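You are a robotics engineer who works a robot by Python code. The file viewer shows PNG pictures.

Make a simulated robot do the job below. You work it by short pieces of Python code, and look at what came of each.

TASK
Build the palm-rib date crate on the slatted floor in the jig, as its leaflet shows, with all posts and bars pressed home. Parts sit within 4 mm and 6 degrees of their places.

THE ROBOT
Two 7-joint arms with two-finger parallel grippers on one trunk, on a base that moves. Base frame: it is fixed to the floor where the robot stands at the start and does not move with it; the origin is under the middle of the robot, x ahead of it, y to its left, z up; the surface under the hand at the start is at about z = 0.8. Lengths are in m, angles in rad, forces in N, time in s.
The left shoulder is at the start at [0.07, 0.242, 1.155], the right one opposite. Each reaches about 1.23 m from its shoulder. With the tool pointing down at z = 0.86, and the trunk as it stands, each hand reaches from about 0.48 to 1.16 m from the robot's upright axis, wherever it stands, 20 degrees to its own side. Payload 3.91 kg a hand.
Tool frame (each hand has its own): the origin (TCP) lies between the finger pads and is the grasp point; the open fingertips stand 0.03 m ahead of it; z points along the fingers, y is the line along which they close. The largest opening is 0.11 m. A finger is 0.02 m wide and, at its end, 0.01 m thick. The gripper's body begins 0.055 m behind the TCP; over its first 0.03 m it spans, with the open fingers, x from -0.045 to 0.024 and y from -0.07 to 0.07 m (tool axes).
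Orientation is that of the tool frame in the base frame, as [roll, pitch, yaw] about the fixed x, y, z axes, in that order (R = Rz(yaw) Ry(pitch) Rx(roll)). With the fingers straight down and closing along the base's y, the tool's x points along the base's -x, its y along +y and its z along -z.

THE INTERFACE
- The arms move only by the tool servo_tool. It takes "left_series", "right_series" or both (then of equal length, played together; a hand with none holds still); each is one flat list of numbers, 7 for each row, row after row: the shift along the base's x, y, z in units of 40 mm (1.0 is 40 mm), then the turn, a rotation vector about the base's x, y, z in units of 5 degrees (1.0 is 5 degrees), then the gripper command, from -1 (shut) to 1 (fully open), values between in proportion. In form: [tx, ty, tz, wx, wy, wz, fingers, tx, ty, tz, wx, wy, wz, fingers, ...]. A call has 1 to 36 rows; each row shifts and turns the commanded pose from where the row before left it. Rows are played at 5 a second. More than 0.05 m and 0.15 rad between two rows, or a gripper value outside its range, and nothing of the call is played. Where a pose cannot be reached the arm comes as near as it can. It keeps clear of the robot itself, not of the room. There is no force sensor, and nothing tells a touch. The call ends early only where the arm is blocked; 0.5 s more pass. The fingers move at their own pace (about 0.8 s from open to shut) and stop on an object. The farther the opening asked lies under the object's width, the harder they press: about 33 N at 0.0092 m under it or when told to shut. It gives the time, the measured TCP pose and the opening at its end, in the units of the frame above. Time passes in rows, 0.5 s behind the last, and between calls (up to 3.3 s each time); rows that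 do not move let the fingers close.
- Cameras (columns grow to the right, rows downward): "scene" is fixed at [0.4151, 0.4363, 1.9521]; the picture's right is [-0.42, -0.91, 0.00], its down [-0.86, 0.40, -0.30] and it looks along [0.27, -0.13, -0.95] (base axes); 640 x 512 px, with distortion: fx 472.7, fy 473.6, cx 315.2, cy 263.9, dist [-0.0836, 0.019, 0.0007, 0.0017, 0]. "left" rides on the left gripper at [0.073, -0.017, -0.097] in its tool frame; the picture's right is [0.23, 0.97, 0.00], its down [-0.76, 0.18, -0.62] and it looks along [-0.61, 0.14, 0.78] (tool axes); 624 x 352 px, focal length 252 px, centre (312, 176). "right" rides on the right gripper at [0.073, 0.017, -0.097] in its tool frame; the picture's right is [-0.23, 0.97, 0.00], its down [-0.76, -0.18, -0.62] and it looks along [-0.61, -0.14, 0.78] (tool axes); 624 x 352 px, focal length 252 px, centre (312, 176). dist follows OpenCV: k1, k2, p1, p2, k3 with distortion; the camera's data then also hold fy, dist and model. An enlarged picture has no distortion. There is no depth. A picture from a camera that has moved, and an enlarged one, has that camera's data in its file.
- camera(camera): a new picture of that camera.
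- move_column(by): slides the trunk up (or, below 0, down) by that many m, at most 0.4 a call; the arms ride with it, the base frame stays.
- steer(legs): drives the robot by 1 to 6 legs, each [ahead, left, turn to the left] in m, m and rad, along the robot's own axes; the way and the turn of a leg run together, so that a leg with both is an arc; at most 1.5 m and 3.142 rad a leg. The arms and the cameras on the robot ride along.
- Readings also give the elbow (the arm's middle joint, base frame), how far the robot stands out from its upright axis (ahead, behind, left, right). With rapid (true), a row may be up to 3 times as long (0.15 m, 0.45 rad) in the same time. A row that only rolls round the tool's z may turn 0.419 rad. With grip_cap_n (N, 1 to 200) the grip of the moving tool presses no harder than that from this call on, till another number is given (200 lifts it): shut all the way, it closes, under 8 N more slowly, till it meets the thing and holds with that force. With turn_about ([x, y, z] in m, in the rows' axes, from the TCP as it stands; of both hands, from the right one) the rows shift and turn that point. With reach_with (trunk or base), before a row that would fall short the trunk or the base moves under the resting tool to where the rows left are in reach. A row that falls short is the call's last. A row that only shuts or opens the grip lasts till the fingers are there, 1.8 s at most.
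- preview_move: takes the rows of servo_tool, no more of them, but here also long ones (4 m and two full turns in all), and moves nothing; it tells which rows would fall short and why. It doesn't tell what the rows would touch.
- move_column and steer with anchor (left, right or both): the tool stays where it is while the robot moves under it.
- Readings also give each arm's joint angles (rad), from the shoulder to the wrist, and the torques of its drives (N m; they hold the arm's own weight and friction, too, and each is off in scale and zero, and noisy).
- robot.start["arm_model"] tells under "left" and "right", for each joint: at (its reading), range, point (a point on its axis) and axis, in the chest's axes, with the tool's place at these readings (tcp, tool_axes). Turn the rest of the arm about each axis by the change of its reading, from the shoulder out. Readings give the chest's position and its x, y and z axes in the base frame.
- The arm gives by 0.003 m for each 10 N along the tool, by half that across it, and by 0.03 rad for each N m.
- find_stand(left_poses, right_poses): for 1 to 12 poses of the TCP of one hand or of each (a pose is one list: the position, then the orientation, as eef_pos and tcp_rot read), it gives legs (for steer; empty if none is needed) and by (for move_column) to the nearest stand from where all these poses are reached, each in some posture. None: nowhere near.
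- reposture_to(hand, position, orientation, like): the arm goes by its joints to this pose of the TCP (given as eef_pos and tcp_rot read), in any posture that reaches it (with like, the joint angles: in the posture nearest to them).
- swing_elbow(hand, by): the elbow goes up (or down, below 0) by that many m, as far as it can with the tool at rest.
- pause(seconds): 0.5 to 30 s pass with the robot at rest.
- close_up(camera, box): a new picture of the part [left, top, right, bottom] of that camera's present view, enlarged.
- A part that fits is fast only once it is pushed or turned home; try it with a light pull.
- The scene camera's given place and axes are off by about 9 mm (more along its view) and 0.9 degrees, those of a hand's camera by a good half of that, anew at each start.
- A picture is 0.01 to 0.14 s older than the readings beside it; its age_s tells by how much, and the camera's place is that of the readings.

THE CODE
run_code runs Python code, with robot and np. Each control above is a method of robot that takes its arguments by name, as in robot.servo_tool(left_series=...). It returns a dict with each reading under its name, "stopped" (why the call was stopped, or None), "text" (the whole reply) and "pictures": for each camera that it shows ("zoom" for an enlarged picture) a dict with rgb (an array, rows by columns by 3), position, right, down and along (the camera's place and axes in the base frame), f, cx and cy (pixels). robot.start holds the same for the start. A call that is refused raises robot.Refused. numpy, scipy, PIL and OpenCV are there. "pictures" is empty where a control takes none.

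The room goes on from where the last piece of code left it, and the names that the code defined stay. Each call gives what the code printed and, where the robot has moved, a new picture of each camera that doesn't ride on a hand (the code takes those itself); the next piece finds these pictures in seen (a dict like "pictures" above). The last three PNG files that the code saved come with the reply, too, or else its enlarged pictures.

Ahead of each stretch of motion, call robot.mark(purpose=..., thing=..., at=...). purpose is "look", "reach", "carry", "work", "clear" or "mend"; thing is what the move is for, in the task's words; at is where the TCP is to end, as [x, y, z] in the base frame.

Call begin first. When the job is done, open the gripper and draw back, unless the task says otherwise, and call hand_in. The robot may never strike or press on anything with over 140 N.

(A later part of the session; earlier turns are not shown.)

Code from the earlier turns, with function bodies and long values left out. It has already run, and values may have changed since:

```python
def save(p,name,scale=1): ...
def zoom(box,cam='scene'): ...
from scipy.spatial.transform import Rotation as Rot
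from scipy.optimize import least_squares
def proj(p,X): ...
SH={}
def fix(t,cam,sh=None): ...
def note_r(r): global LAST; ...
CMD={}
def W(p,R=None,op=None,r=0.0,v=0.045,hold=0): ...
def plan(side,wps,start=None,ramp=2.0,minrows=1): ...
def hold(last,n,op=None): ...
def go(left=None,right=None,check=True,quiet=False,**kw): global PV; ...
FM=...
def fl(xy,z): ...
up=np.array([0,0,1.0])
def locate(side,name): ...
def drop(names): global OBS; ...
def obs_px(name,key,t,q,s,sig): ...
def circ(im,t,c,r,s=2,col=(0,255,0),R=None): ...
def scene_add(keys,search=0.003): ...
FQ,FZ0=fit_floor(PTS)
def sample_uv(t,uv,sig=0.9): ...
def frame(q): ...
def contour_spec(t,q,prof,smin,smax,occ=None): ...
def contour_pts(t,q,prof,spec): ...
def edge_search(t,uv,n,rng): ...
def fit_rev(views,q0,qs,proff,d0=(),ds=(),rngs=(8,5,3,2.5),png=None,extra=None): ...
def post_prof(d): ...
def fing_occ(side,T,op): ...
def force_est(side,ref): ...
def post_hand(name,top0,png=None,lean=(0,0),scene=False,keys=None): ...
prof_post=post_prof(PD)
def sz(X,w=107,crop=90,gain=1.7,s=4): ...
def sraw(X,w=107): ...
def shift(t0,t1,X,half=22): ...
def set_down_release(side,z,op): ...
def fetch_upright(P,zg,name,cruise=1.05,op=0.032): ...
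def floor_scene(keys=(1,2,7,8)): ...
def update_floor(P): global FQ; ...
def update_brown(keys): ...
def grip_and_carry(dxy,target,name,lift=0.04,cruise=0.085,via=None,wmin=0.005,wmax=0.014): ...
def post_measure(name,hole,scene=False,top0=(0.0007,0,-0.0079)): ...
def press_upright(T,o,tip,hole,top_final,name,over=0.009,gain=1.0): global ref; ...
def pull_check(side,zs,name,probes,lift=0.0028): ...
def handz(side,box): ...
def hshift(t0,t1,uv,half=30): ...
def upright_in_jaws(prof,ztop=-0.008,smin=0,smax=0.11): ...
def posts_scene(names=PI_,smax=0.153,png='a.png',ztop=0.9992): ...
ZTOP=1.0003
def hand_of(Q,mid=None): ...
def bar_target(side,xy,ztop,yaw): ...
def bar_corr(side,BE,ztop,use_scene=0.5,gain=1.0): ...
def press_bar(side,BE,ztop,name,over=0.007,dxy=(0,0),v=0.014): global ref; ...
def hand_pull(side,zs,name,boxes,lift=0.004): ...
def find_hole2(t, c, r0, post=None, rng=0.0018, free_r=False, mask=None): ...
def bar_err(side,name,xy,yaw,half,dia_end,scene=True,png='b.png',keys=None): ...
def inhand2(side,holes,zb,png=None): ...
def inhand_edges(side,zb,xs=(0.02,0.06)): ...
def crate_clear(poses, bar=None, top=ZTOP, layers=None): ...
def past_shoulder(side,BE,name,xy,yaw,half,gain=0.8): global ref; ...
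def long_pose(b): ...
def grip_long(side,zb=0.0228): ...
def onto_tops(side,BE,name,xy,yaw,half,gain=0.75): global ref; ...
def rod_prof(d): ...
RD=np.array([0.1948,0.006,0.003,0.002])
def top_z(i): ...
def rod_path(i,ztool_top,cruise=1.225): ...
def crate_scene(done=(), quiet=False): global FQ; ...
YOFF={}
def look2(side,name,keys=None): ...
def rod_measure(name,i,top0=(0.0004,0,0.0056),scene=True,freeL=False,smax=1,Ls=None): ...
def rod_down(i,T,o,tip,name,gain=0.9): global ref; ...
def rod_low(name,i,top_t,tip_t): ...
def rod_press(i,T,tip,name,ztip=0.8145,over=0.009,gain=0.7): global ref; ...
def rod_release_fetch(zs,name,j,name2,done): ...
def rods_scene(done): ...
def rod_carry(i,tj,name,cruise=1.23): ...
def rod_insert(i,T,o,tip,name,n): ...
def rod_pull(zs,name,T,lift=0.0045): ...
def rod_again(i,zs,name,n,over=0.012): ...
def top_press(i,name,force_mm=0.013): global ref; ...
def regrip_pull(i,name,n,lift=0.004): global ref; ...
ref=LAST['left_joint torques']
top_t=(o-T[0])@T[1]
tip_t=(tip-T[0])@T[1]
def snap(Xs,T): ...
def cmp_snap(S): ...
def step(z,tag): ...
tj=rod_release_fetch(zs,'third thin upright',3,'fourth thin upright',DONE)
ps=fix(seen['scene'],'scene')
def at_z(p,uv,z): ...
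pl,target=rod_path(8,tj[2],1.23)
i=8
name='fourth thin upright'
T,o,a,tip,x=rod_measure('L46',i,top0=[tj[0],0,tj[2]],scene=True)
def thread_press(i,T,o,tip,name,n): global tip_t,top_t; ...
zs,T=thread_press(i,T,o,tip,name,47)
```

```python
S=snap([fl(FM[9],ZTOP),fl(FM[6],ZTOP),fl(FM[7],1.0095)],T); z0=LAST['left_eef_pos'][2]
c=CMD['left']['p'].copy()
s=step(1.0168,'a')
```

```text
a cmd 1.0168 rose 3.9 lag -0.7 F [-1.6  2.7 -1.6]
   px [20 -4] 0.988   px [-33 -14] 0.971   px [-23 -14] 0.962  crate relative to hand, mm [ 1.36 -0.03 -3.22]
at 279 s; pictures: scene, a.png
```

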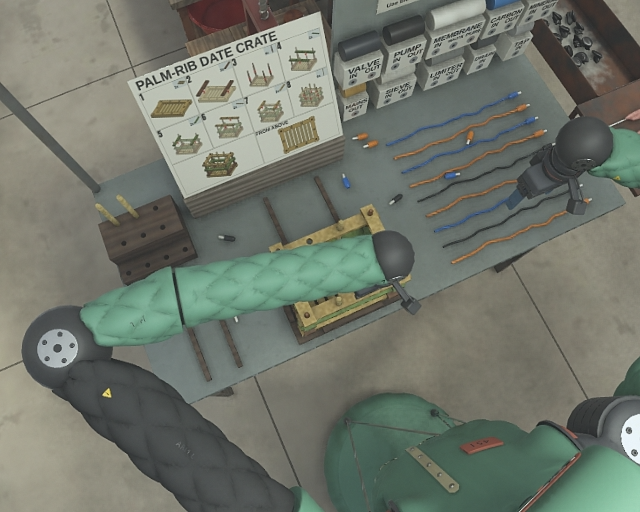

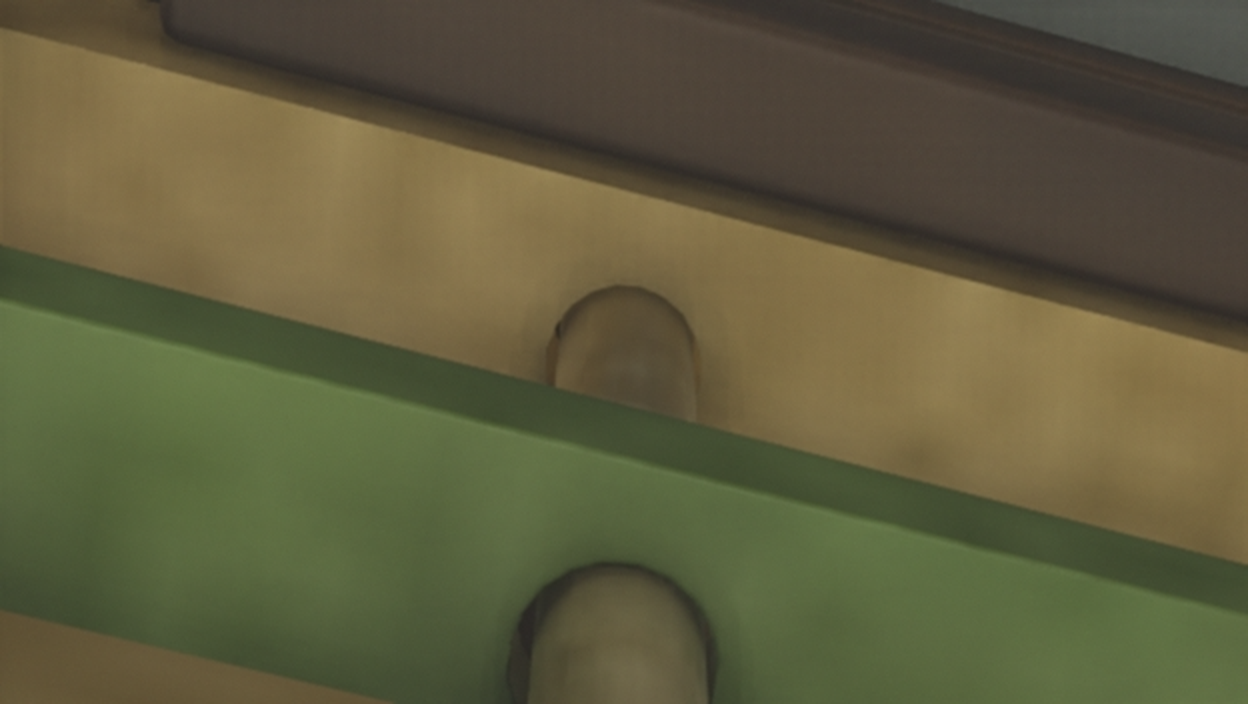

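```python
c=CMD['left']['p'].copy(); xy=c[:2]+[0.0007,0.0002]; zs=1.0136
robot.mark(purpose='mend',thing=name+': lift clear and press it home again',at=[float(xy[0]),float(xy[1]),float(zs)])
pl=plan('left',[W(np.r_[xy,zs+0.06],v=0.02)],ramp=1.5)
pl+=plan('left',[W(np.r_[xy,zs+0.023],v=0.016)],start=pl[-1],ramp=1.5)
go(left=pl)
T,o,tip=rod_low('L48a',i,top_t,tip_t)
assert abs(tip[2]-(FZ0+0.005))<0.004 and np.linalg.norm((fl(FM[i],0)-tip)[:2])<0.003,'not free'
zs=rod_press(i,T,tip,name,ztip=0.815,over=0.010,gain=0.5)
T,o,tip=rod_low('L48b',i,top_t,tip_t); print('top-axis',((o-fl(FM[i],1.0093))*1000).round(2))
save(zoom([258,35,362,94],'left'),'b.png',2)
```

```text
left [0.5747 0.231  1.0387] err mm [-1.5 -1.   2.1] mrad [1.6 0.  4.6] open 0.0106 q [ 1.9   0.51 -1.73  2.28  1.79 -1.39  1.73]
right [ 0.6003 -0.1388  1.0877] err mm [ 0.3  1.2 -2.3] mrad [ 2.6  3.  -2.7] open 0.0803 q [ 1.55  1.37 -1.26  2.31 -1.38  1.79 -2.17]
t 281.4 stopped None
L48a  Y4(2.0,0.8) Y8(1.1,0.1)
 sh [-0.9  0.1 -0.5 -1.7 -0.   1.4] rms 0.25
slip in jaws mm -0.06 top z 1.0341 tip [0.5763 0.2302 0.8401] axis-tip [-0.21  0.03 -6.21] true-cmd [-1.1 -2.3  1.7]
left [0.5752 0.2312 1.0123] err mm [-0.9 -0.8  9.1] mrad [-2.6 -5.   3.6] open 0.0107 q [ 1.88  0.51 -1.76  2.28  1.74 -1.36  1.74]
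right [ 0.5999 -0.1388  1.0876] err mm [-0.1  1.2 -2.4] mrad [ 2.6  1.  -2.7] open 0.0803 q [ 1.55  1.36 -1.26  2.31 -1.38  1.78 -2.17]
t 283.1 stopped None
F [ -3.2  -2.2 -29. ] z-seat mm -0.9
L48b 
 sh [-0.   0.7 -0.2 -1.  -0.4 -0.5] rms None
slip in jaws mm -1.34 top z 1.0096 tip [0.5775 0.2304 0.8156] axis-tip [-1.39 -0.1  19.57] true-cmd [-0.9 -1.4  9.3]
top-axis [-0.57  0.15  0.25]
at 283 s; pictures: scene, a.png, b.png
```

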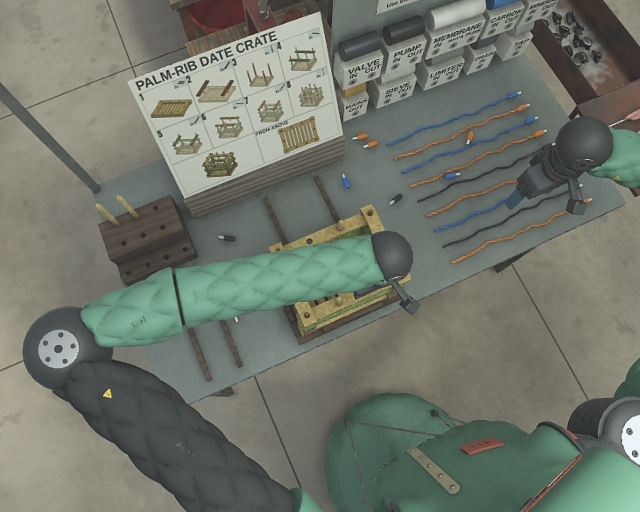

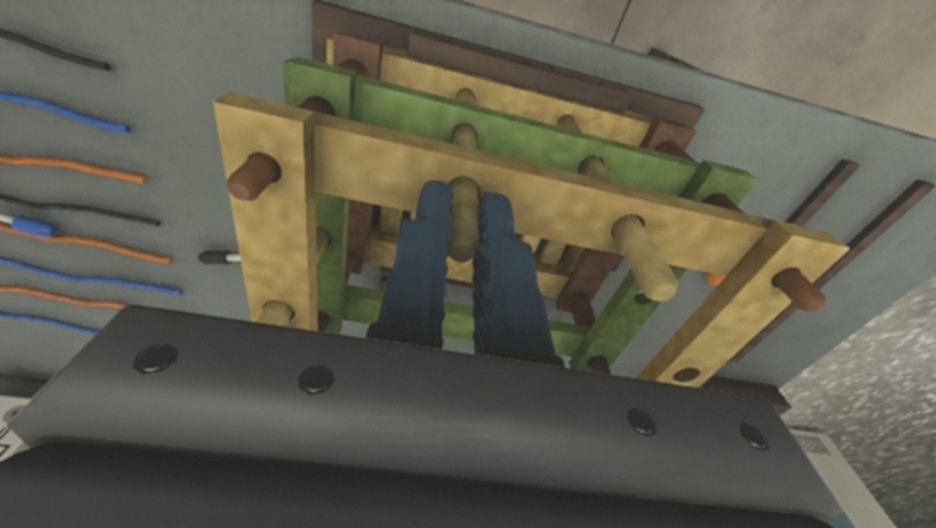

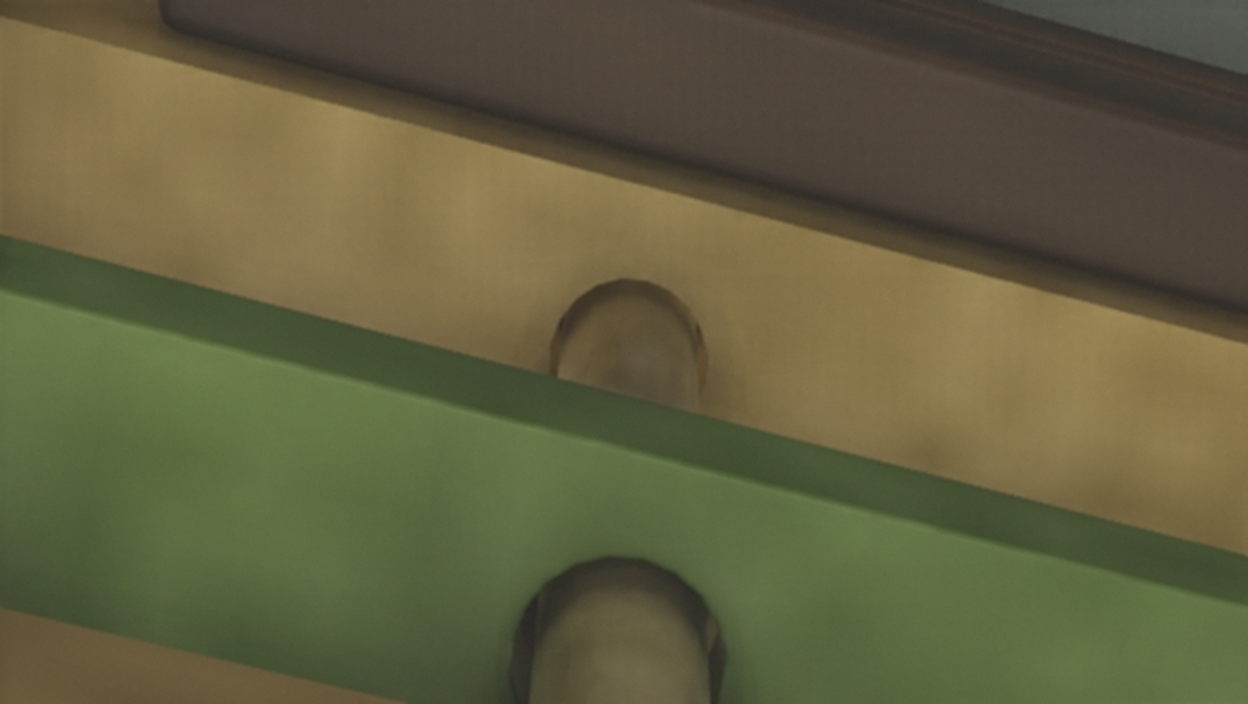

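```python
S=snap([fl(FM[9],ZTOP),fl(FM[6],ZTOP),fl(FM[7],1.0095)],T); z0=LAST['left_eef_pos'][2]
c=CMD['left']['p'].copy()
s=step(1.0120,'a')
```

```text
a cmd 1.012 rose -0.1 lag -0.2 F [-5.3  0.5 -5.1]
   px [-1  2] 0.999   px [0 0] 0.999   px [0 1] 0.998  crate relative to hand, mm [ 0.06 -0.03  0.09]
at 284 s; pictures: scene, a.png
```

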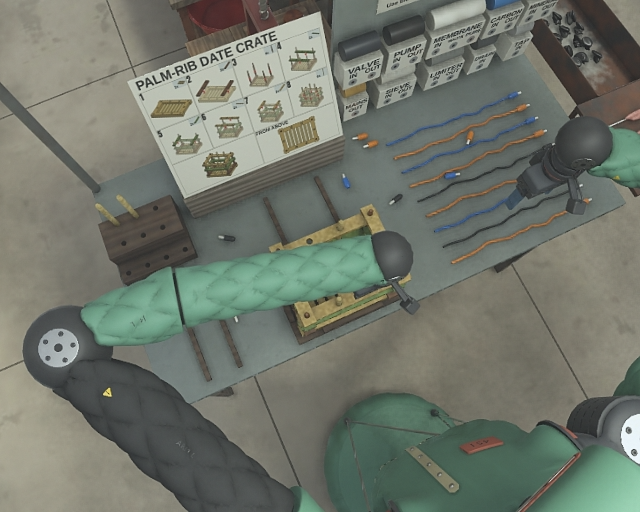

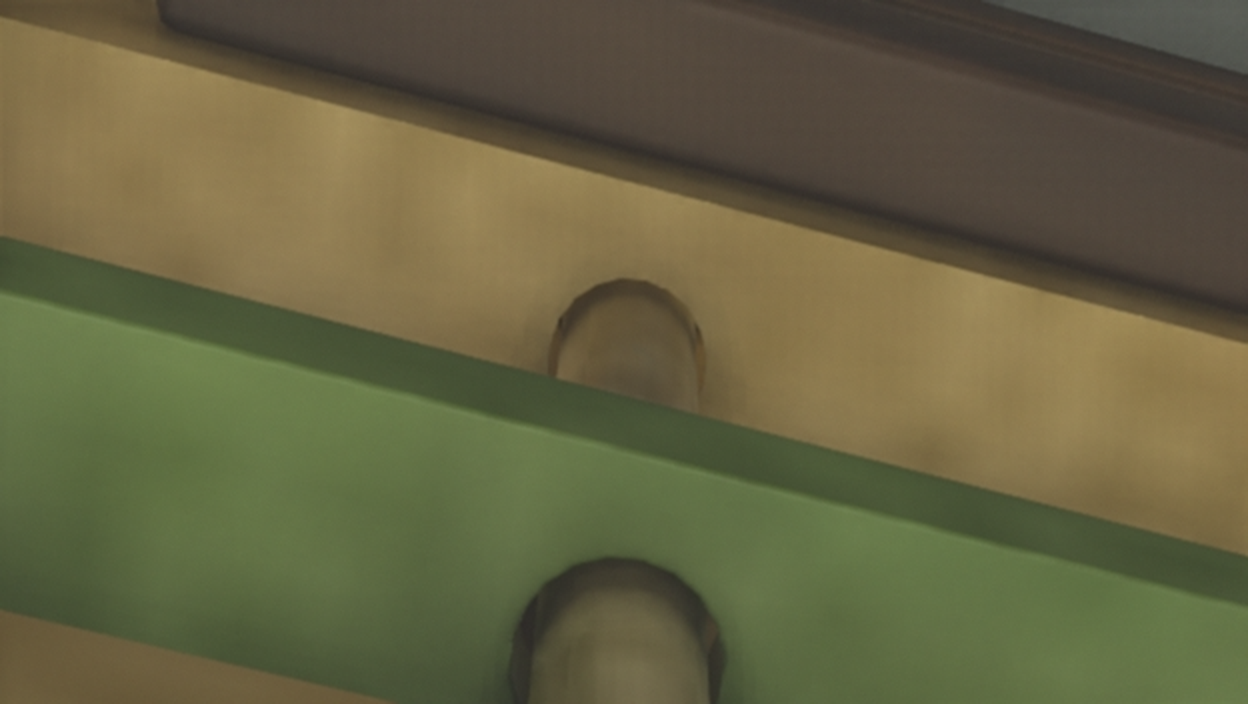

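```python
s=step(1.0139,'a')
```

```text
a cmd 1.0139 rose -0.1 lag 1.7 F [-6.  -0.2  0.9]
   px [0 1] 0.999   px [ 1 -1] 0.998   px [2 0] 0.997  crate relative to hand, mm [-0.05  0.06  0.06]
at 284 s; pictures: scene, a.png
```

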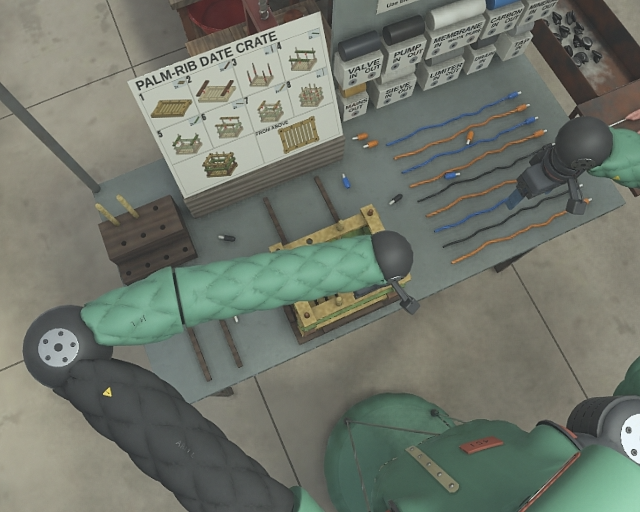

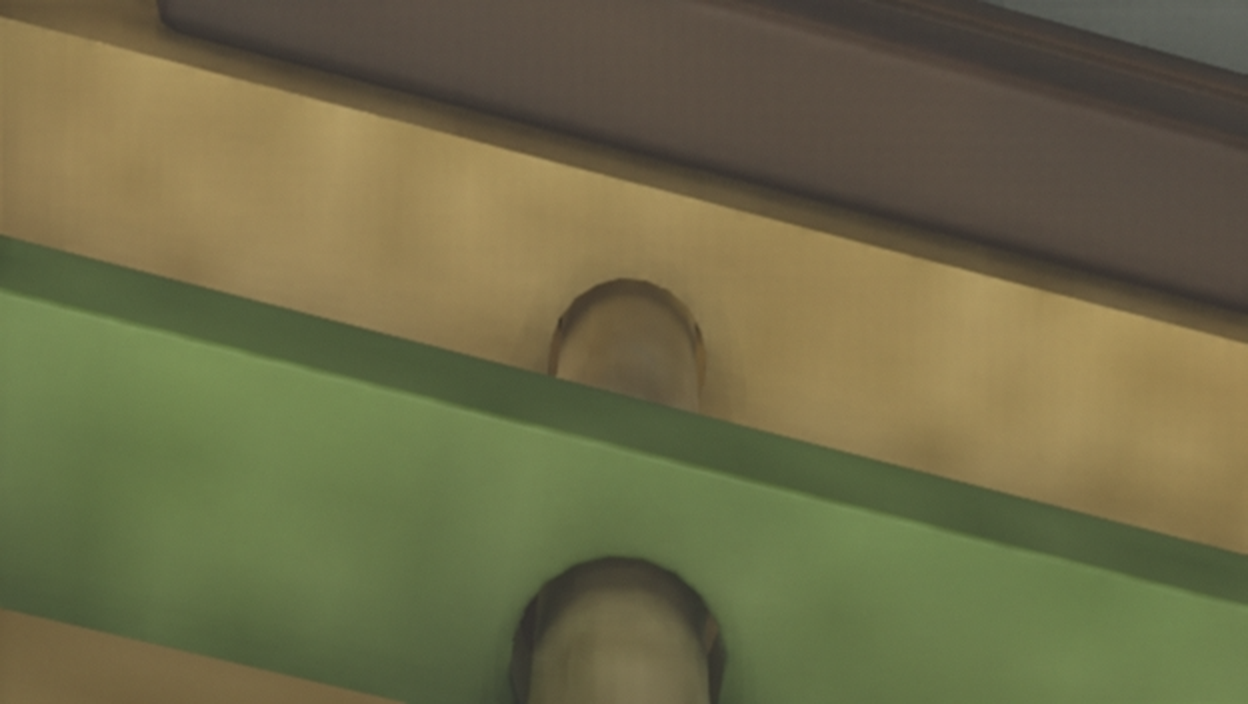

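```python
def soft_pull(i,name,n,z,cap=6):
    c=CMD['left']['p'].copy(); z0=LAST['left_eef_pos'][2]
    robot.mark(purpose='work',thing=name+': light pull to check',at=[float(c[0]),float(c[1]),float(z)])
    pl=hold(CMD['left'],2); pl+=plan('left',[W([c[0],c[1],z],v=0.002)],ramp=1)
    go(left=pl,quiet=True,grip_cap_n=cap)
    print('rose',round((LAST['left_eef_pos'][2]-z0)*1000,1),'lag',round((z-LAST['left_eef_pos'][2])*1000,1),'opening',LAST['left_opening'],'F',force_est('left',ref))
    cmp_snap(S); save(zoom([258,35,362,94],'left'),'b.png',2)
    T,o,tip=rod_low('L%d'%n,i,top_t+[0,0,0.002],tip_t+[0,0,0.002]); save(zoom([230,60,438,178],'left'),'c.png',2); return T,o,tip
T,o,tip=soft_pull(i,name,49,1.0185)
```

```text
rose 5.5 lag 0.8 opening 0.0109 F [-2.2  0.1  2.2]
   px [ 27 -13] 0.992   px [-45 -28] 0.987   px [-29 -29] 0.94  crate relative to hand, mm [ 1.21 -0.17 -4.71]
L49 
 sh [-0.6  0.2 -0.4  0.2  0.7  1. ] rms None
slip in jaws mm -3.45 top z 1.0152 tip [0.576  0.2308 0.8212] axis-tip [ 0.02 -0.53 16.  ] true-cmd [-2.1 -1.6 -0.4]
at 286 s; pictures: scene, b.png, a.png, c.png
```

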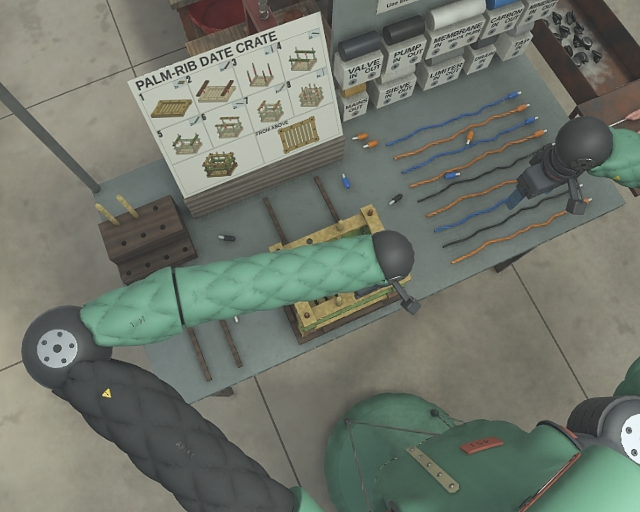

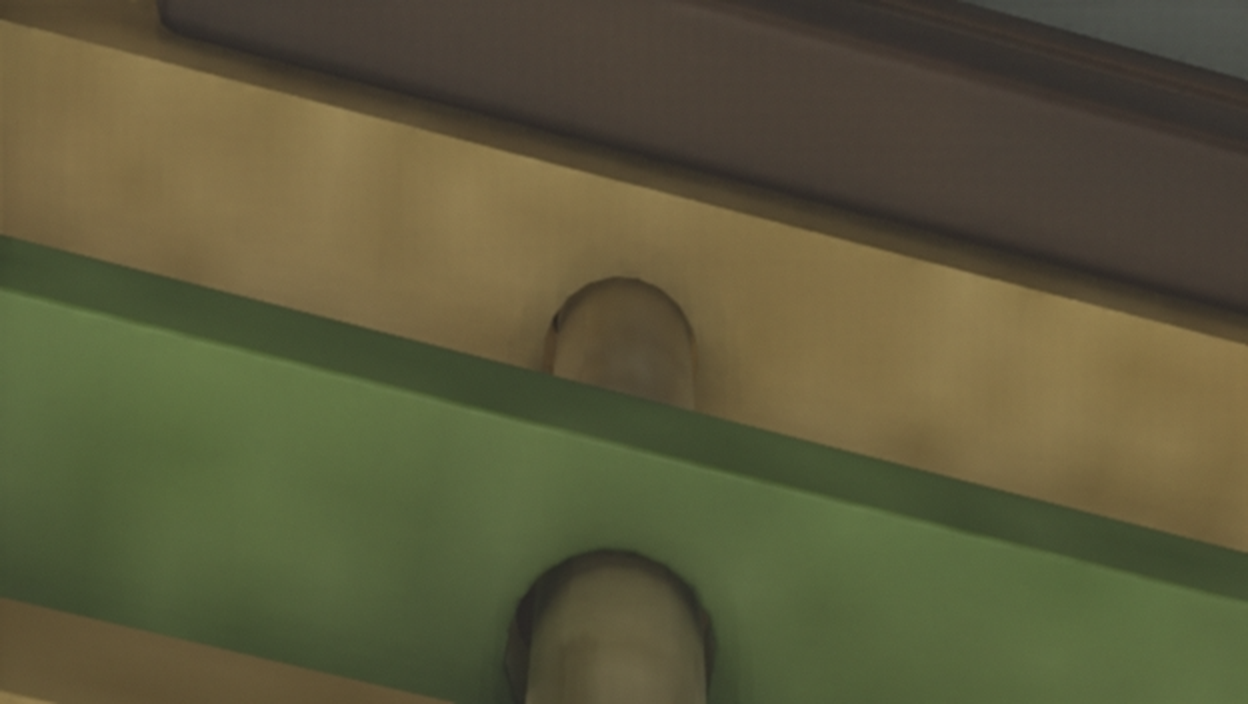

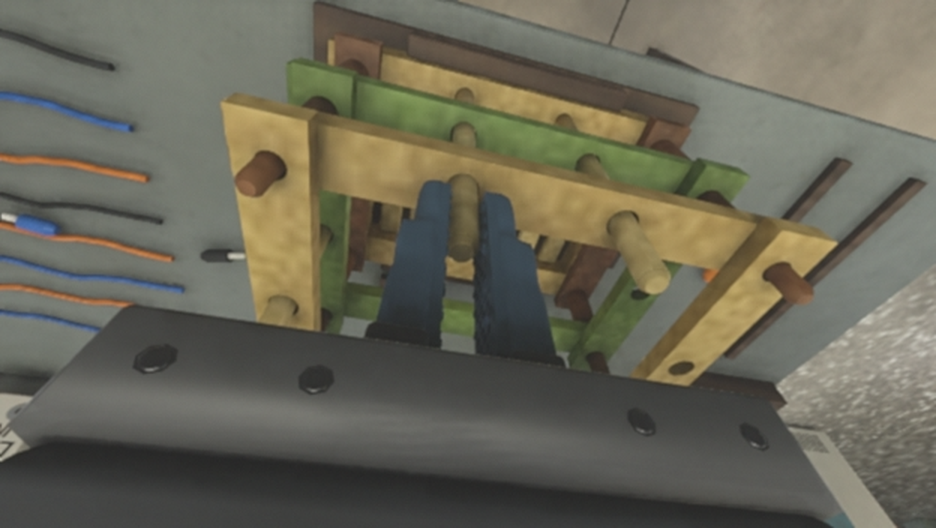

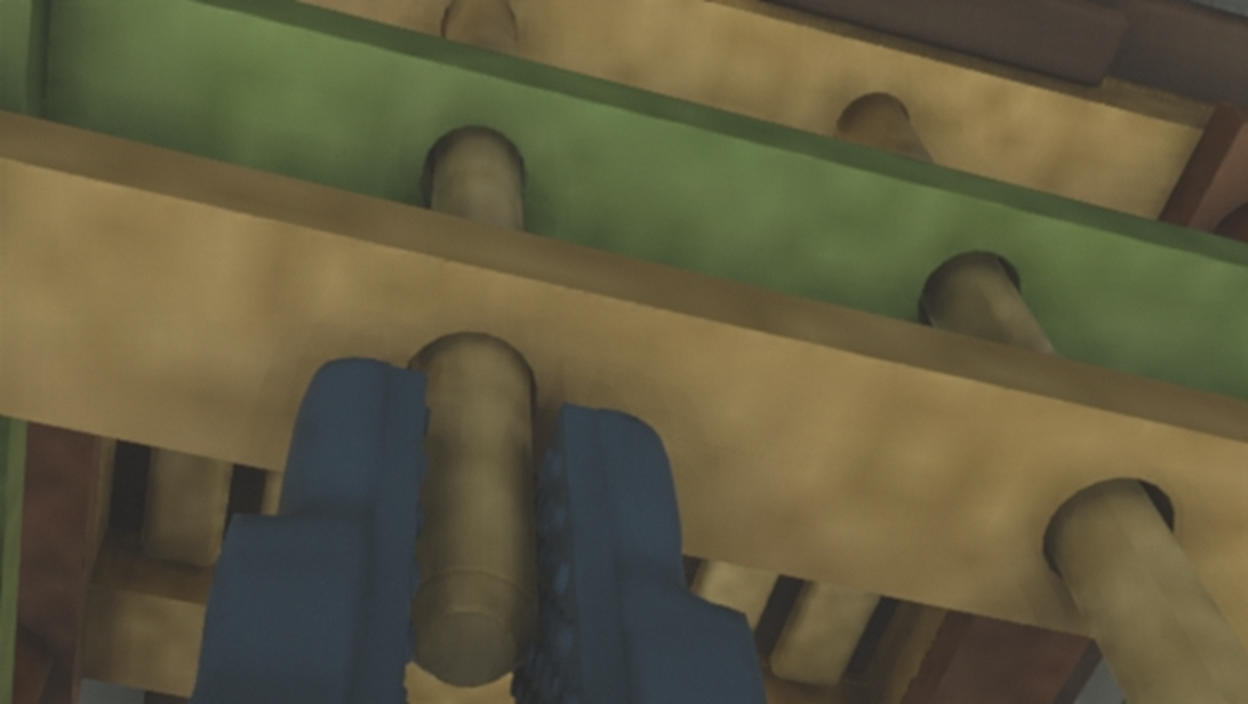

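```python
top_t=top_t+[0,0,-0.0014]; tip_t=tip_t+[0,0,-0.0014]
c=CMD['left']['p'].copy(); xy=c[:2]+[0.0003,0.0]; zs=1.0123
robot.mark(purpose='mend',thing=name+': lift clear and press it home again',at=[float(xy[0]),float(xy[1]),float(zs)])
pl=hold(CMD['left'],1)+plan('left',[W(np.r_[xy,zs+0.06],v=0.02)],ramp=1.5)
pl+=plan('left',[W(np.r_[xy,zs+0.023],v=0.016)],start=pl[-1],ramp=1.5)
go(left=pl,grip_cap_n=200)
T,o,tip=rod_low('L50a',i,top_t,tip_t)
assert abs(tip[2]-(FZ0+0.005))<0.004 and np.linalg.norm((fl(FM[i],0)-tip)[:2])<0.003,'not free'
zs=rod_press(i,T,tip,name,ztip=0.815,over=0.006,gain=0.5)
T,o,tip=rod_low('L50b',i,top_t,tip_t); print('top-axis',((o-fl(FM[i],1.0093))*1000).round(2))
save(zoom([258,35,362,94],'left'),'b.png',2)
```

```text
left [0.5759 0.23   1.0338] err mm [-0.5 -2.  -1.5] mrad [ 3.6 -2.   6.6] open 0.0105 q [ 1.9   0.51 -1.74  2.28  1.78 -1.39  1.74]
right [ 0.6002 -0.1389  1.0877] err mm [ 0.2  1.1 -2.3] mrad [ 2.6  1.  -2.7] open 0.0803 q [ 1.55  1.37 -1.26  2.31 -1.38  1.78 -2.17]
t 288.3 stopped None
L50a  Y4(0.0,-0.4) Y8(0.1,-1.0)
 sh [ 0.3  1.  -0.5  0.9  0.8 -1.1] rms 0.34
slip in jaws mm -0.05 top z 1.0309 tip [0.5771 0.23   0.8369] axis-tip [-1.04  0.25 -3.07] true-cmd [-1.1 -2.7 -1.6]
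left [0.5758 0.2307 1.0127] err mm [-0.1 -1.4  6.9] mrad [-0.6 -2.   6.6] open 0.0105 q [ 1.88  0.5  -1.77  2.28  1.74 -1.36  1.74]
right [ 0.5998 -0.1389  1.0877] err mm [-0.2  1.1 -2.3] mrad [ 2.6  1.  -2.7] open 0.0803 q [ 1.55  1.37 -1.26  2.31 -1.38  1.78 -2.17]
t 289.8 stopped None
F [ -2.5   0.9 -16.1] z-seat mm 0.9
L50b 
 sh [ 0.3  0.2 -0.3 -0.3  1.4  1.6] rms None
slip in jaws mm -0.05 top z 1.0102 tip [0.5775 0.2306 0.8162] axis-tip [-1.44 -0.31 17.64] true-cmd [-0.3 -1.6  7.2]
top-axis [-0.29  0.13  0.89]
at 290 s; pictures: scene, a.png, b.png
```

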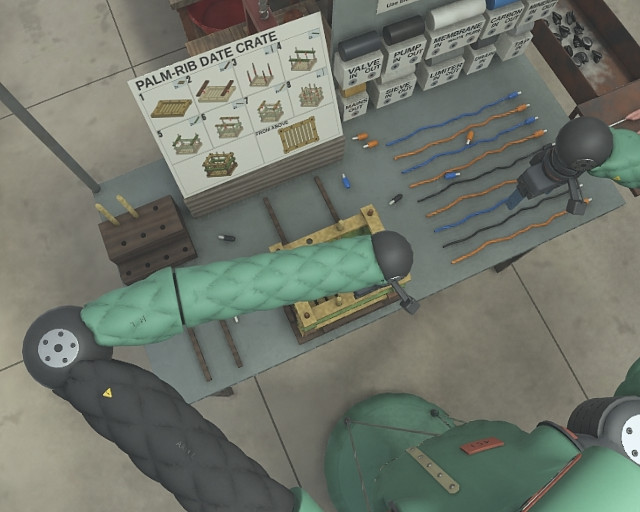

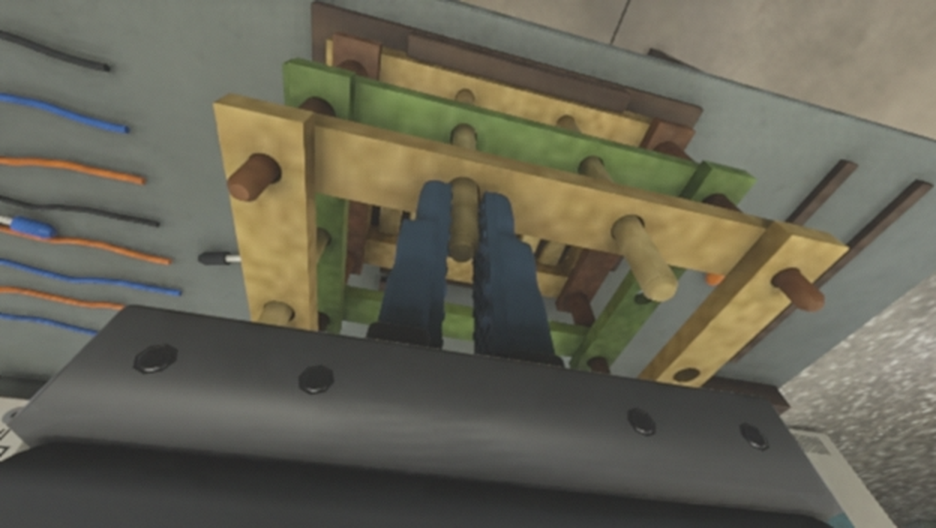

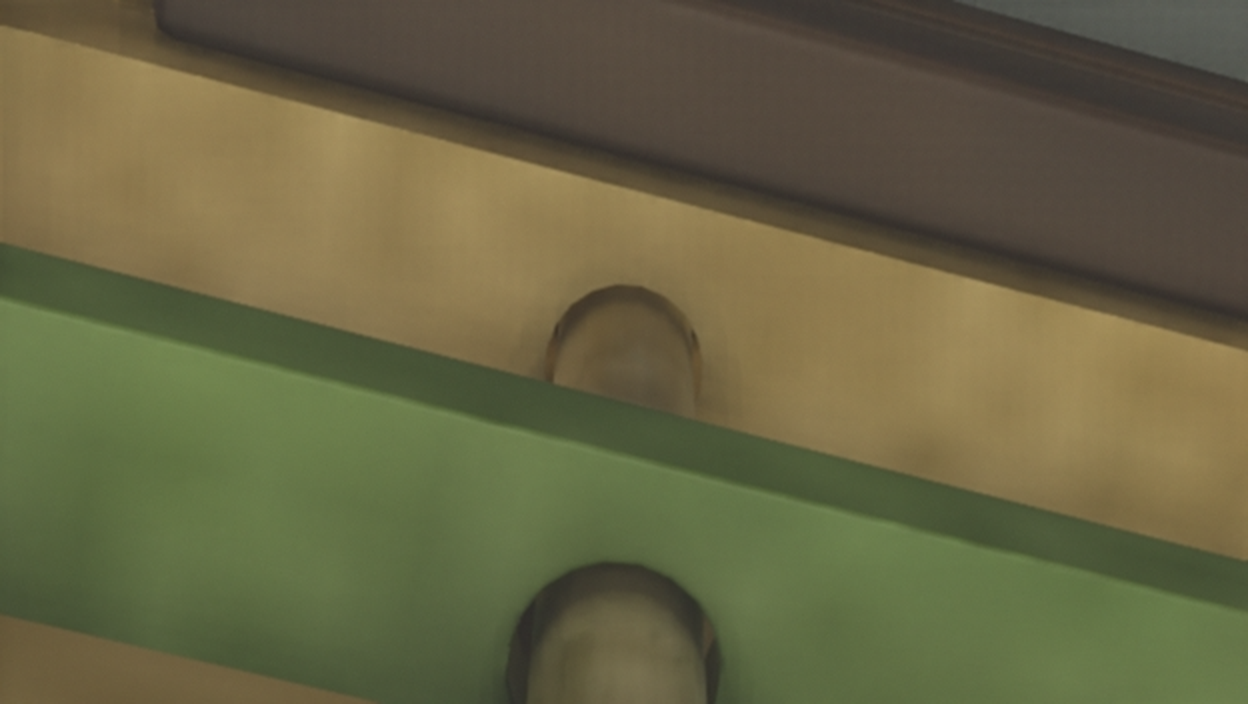

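```python
c=CMD['left']['p'].copy()
robot.mark(purpose='work',thing=name+': let go to press it with the fingertips',at=[float(c[0]),float(c[1]),1.0453])
go(left=set_down_release('left',1.0115,0.024),quiet=True); print(LAST['left_opening'],LAST['left_eef_pos'])
def tops(name,items,png=None):
    p,T=look2('left',name); pf=fix(p,'left',SH[name]); oc=fing_occ('left',T,LAST['left_opening']); out={}
    for k in items:
        post=k in(0,3,6,9); X=fl(FM[k],ZTOP if post else 1.0098); u,v=proj(pf,X)[0]
        if not(15<u<609 and 10<v<342): continue
        x0=int(np.clip(u-52,0,520)); y0=int(np.clip(v-35,0,293)); t=fix(zoom([x0,y0,x0+104,y0+59],'left'),'left',SH[name])
        x,sd,e=fit_rev([(t,0,0.014,oc)],np.r_[X,0,0],[0.003,0.003,0.00002,0.0005,0.0005],(lambda d:prof_post) if post else (lambda d:rod_prof(RD)),rngs=(24,12,6,3,2),png=png and 't%d.png'%k)
        out[k]=x[:3]; print('  top',k,((x[:3]-X)*1000).round(2),round(e,2))
    return pf,out
def height_of(pf,out,k):
    ks=[j for j in out if j!=k]; C=pf['position']
    def app(q,j,dz=0):   # apparent place of top j at its nominal height, for a camera shifted and turned by q
        z=ZTOP if j in(0,3,6,9) else 1.0098; X=fl(FM[j],z+dz); d=Rot.from_rotvec(q[3:6]).apply(X-C-q[:3]); return (C+d*(z-C[2])/d[2])[:2]
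    f=lambda q:np.r_[np.concatenate([(app(q,j)-out[j][:2])/0.00005 for j in ks]),(app(q,k,q[6])-out[k][:2])/0.00005,q[:3]/0.002,q[3:6]/0.004]
    r=least_squares(f,np.zeros(7),x_scale=0.001); sd=np.sqrt(np.diag(np.linalg.inv(r.jac.T@r.jac)))[6]
    print('height of',k,'over nominal mm',round(r.x[6]*1000,2),'+-',round(sd*1000,2),'res',(r.fun[:-6]*0.05).round(2)); return r.x[6]
pf,o1=tops('L51',[9,6,7,8],png=True); height_of(pf,o1,8)
save(zoom([258,35,362,94],'left'),'b.png',2); save(zoom([230,60,438,178],'left'),'c.png',2)
```

```text
0.0246 [0.5746, 0.2306, 1.0107]
L51  Y8(-0.3,-0.1)
 sh [ 0.5  0.1 -0.3  0.1  0.3 -0.3] rms 0.13
  top 9 [ 0.04 -0.04 -0.  ] 0.18
  top 6 [ 0.19 -1.43  0.  ] 0.12
  top 7 [ 0.59 -0.53 -0.  ] 0.31
  top 8 [ 0.5  -0.45 -0.  ] 0.36
height of 8 over nominal mm 0.19 +- 0.08 res [ 0.1  -0.08  0.16  0.08 -0.22 -0.2  -0.04  0.2 ]
at 291 s; pictures: scene, t8.png, b.png, c.png
```

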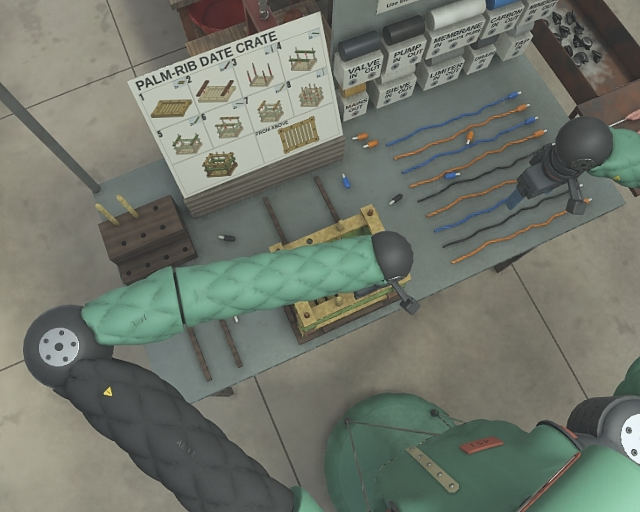

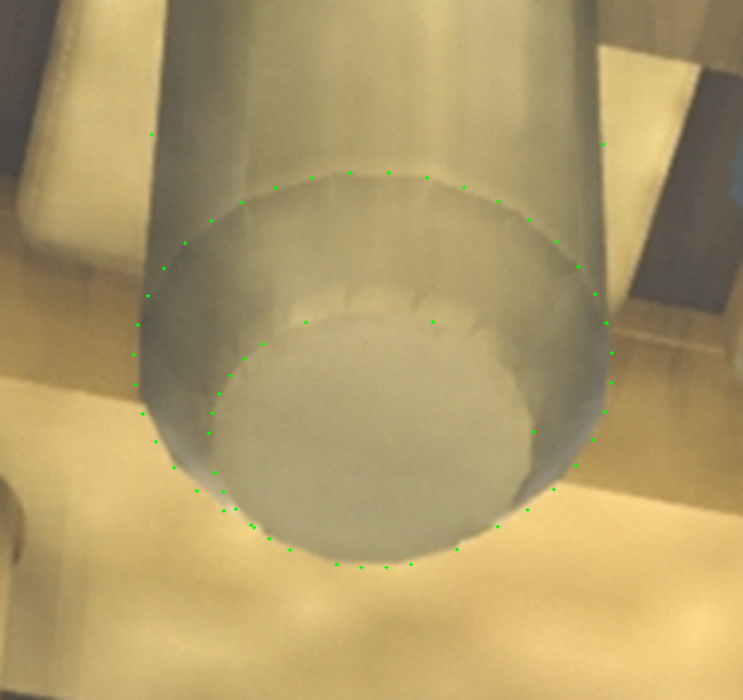

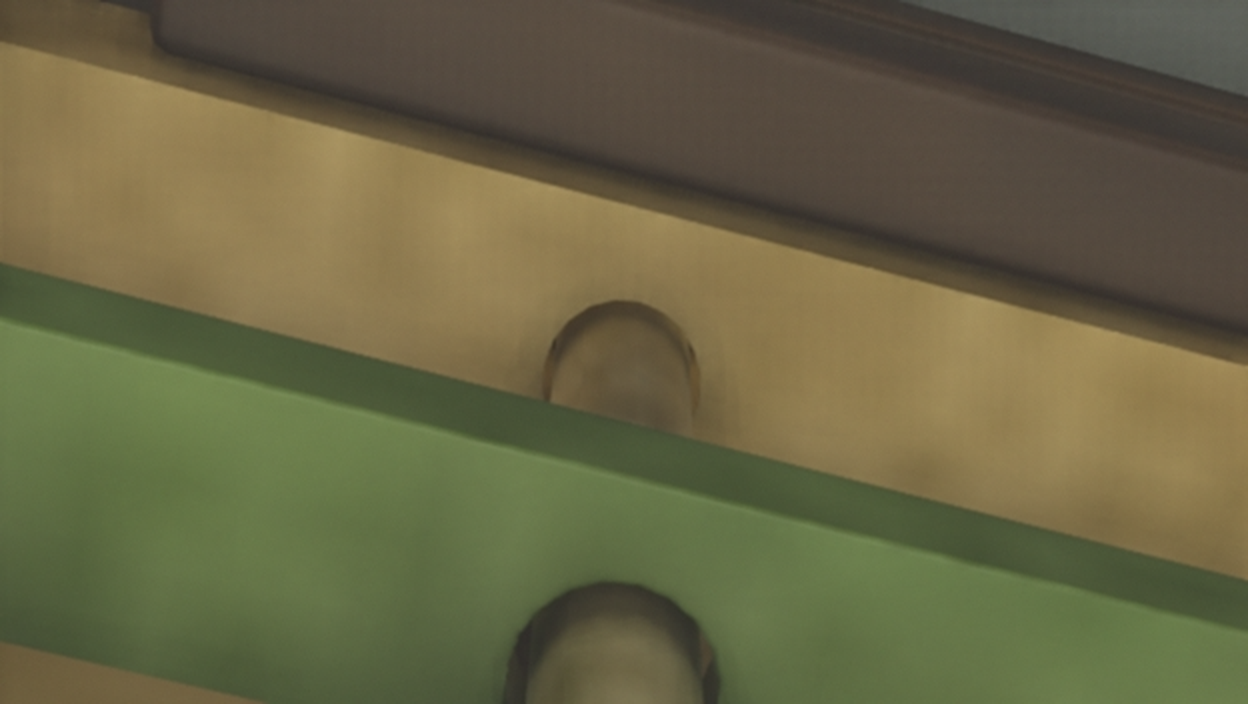

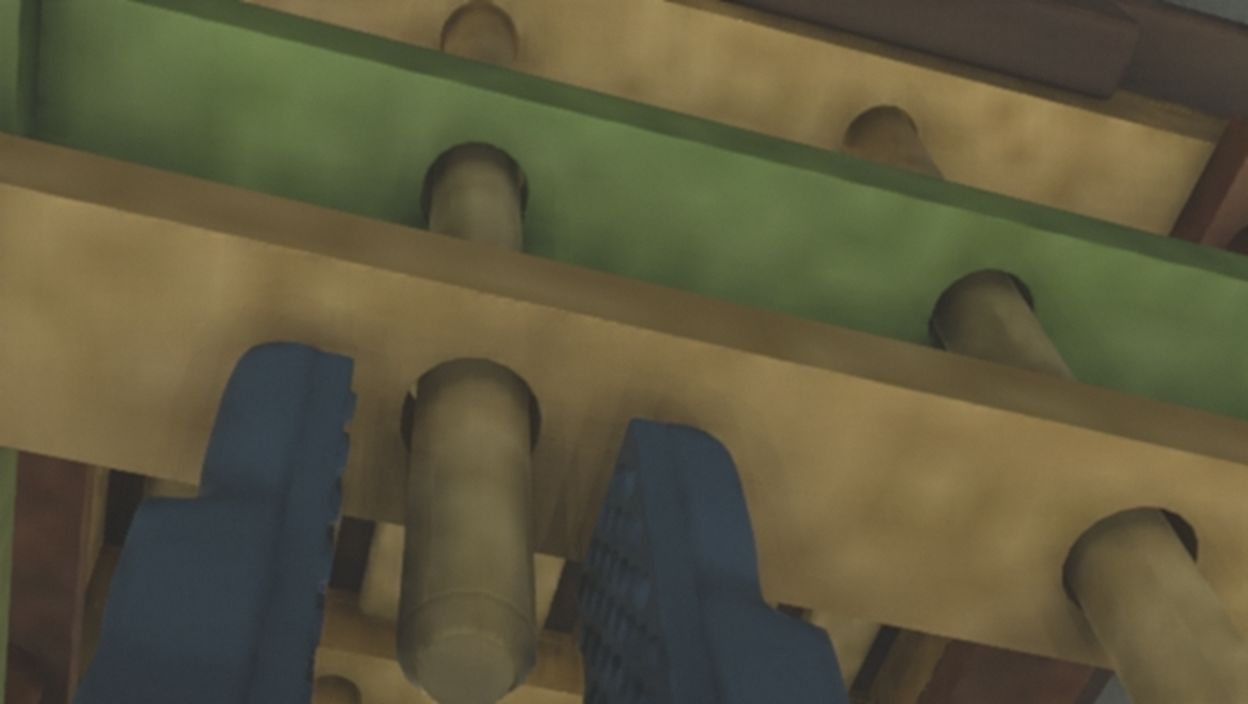

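```python
X=top_press(i,name,force_mm=0.022)
print(LAST['left_eef_pos'])
save(zoom([258,35,362,94],'left'),'b.png',2); save(robot.camera(camera='left')['pictures']['left'],'a.png',1.5)
```

```text
opening 0.0 [0.5754, 0.2311, 1.0448]
left [0.575  0.2298 1.0391] err mm [-0.9 -2.3 21.8] mrad [-1.6 -7.   5.6] open 0.0 q [ 1.91  0.51 -1.74  2.27  1.79 -1.39  1.72]
right [ 0.6002 -0.1388  1.0888] err mm [ 0.2  1.2 -1.2] mrad [ 2.6  1.  -2.7] open 0.0803 q [ 1.55  1.36 -1.26  2.3  -1.38  1.79 -2.17]
t 294.9 stopped None
F [  5.5  -3.4 -65. ] fingertips at z 1.0091
[0.575, 0.2298, 1.0391]
at 295 s; pictures: scene, b.png, a.png
```

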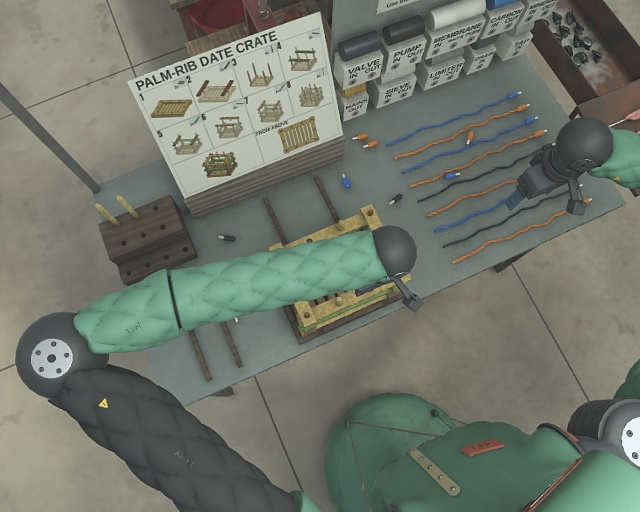

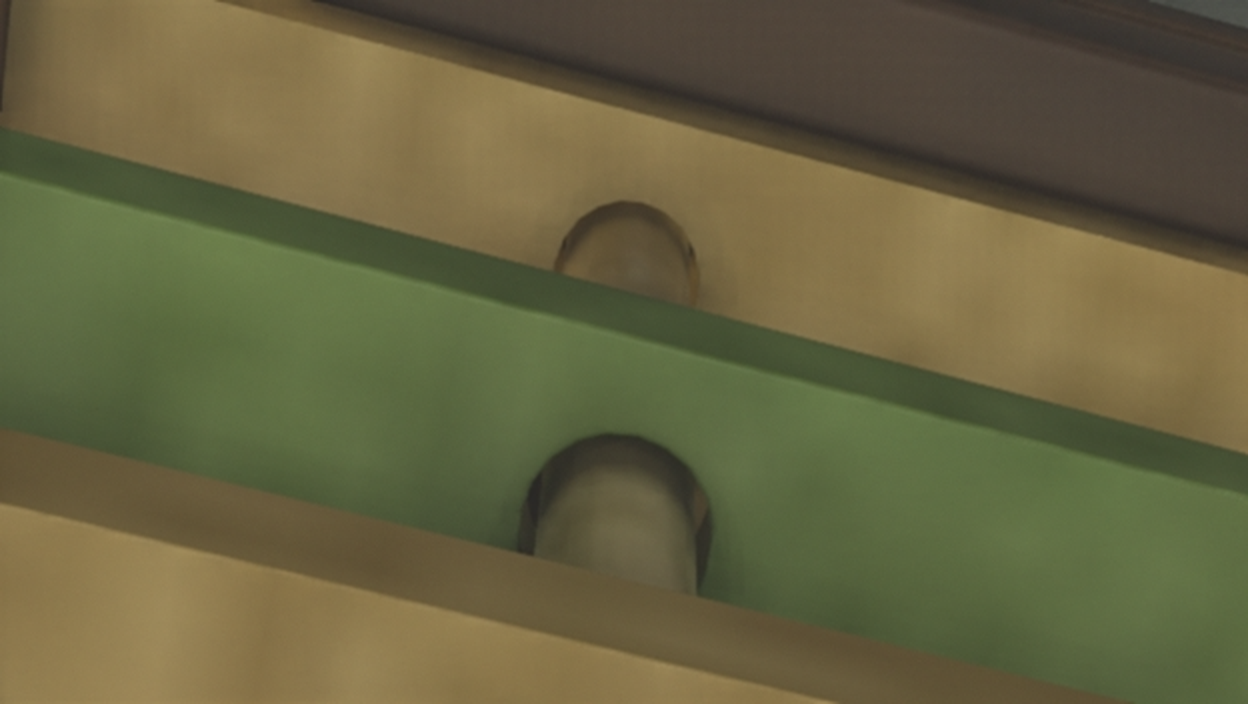

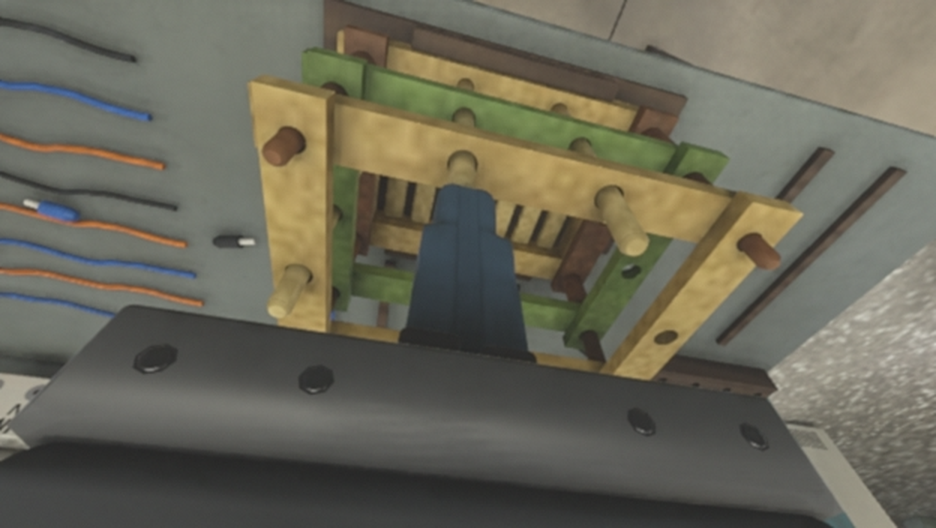

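```python
pf,o2=tops('L52',[9,6,7,5]); height_of(pf,o2,7); height_of(pf,o2,5)
c=CMD['left']; xy=c['p'][:2].copy(); zt=1.0393
robot.mark(purpose='work',thing=name+': light pull to check',at=[float(xy[0]),float(xy[1]),1.0135])
pl=plan('left',[W(np.r_[xy,zt+0.004],v=0.008)],ramp=1); pl+=hold(pl[-1],1)+hold(pl[-1],1,0.024)
pl+=plan('left',[W(np.r_[xy+[0.0005,-0.0005],1.0135],op=0.024,v=0.012)],start=pl[-1],ramp=1)
go(left=pl,quiet=True); print(LAST['left_eef_pos'])
pf,o3=tops('L53',[9,6,7,8],png=True); height_of(pf,o3,8)
save(zoom([258,35,362,94],'left'),'b.png',2); save(zoom([230,60,438,178],'left'),'c.png',2)
T=look2('left','L53')[1]; print('top in tool',((o3[8]-T[0])@T[1]).round(4))
```

```text
L52  Y4(-1.2,-0.1) Y8(-0.5,0.7)
 sh [ 0.1 -0.7  0.7 -0.2 -1.  -1. ] rms 0.24
  top 9 [ 0.2  -0.06 -0.  ] 0.22
  top 6 [ 0.09 -1.15  0.  ] 0.12
  top 7 [ 0.47 -0.51 -0.  ] 0.23
  top 5 [ 0.39 -0.28  0.  ] 0.6
height of 7 over nominal mm 0.66 +- 0.12 res [ 0.03 -0.02  0.03 -0.01 -0.02  0.01 -0.04  0.03]
height of 5 over nominal mm 0.79 +- 0.24 res [ 0.03 -0.03  0.13  0.01 -0.18 -0.01  0.01  0.04]
[0.5753, 0.2303, 1.014]
L53  Y8(-0.3,-0.5)
 sh [ 0.4  0.5 -0.1  0.5  0.6  0.1] rms 0.12
  top 9 [ 0.33 -0.56  0.  ] 0.19
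  top 6 [-0.1  -0.46 -0.  ] 0.14
  top 7 [ 0.46 -0.   -0.  ] 0.23
  top 8 [ 0.58 -0.38 -0.  ] 0.45
height of 8 over nominal mm 0.18 +- 0.08 res [ 0.08 -0.07  0.13  0.07 -0.18 -0.16 -0.03  0.16]
L53  Y8(-0.3,-0.5)
 sh [ 0.4  0.5 -0.1  0.5  0.6  0.1] rms 0.06
top in tool [-0.0006  0.      0.0048]
at 298 s; pictures: scene, t8.png, b.png, c.png
```

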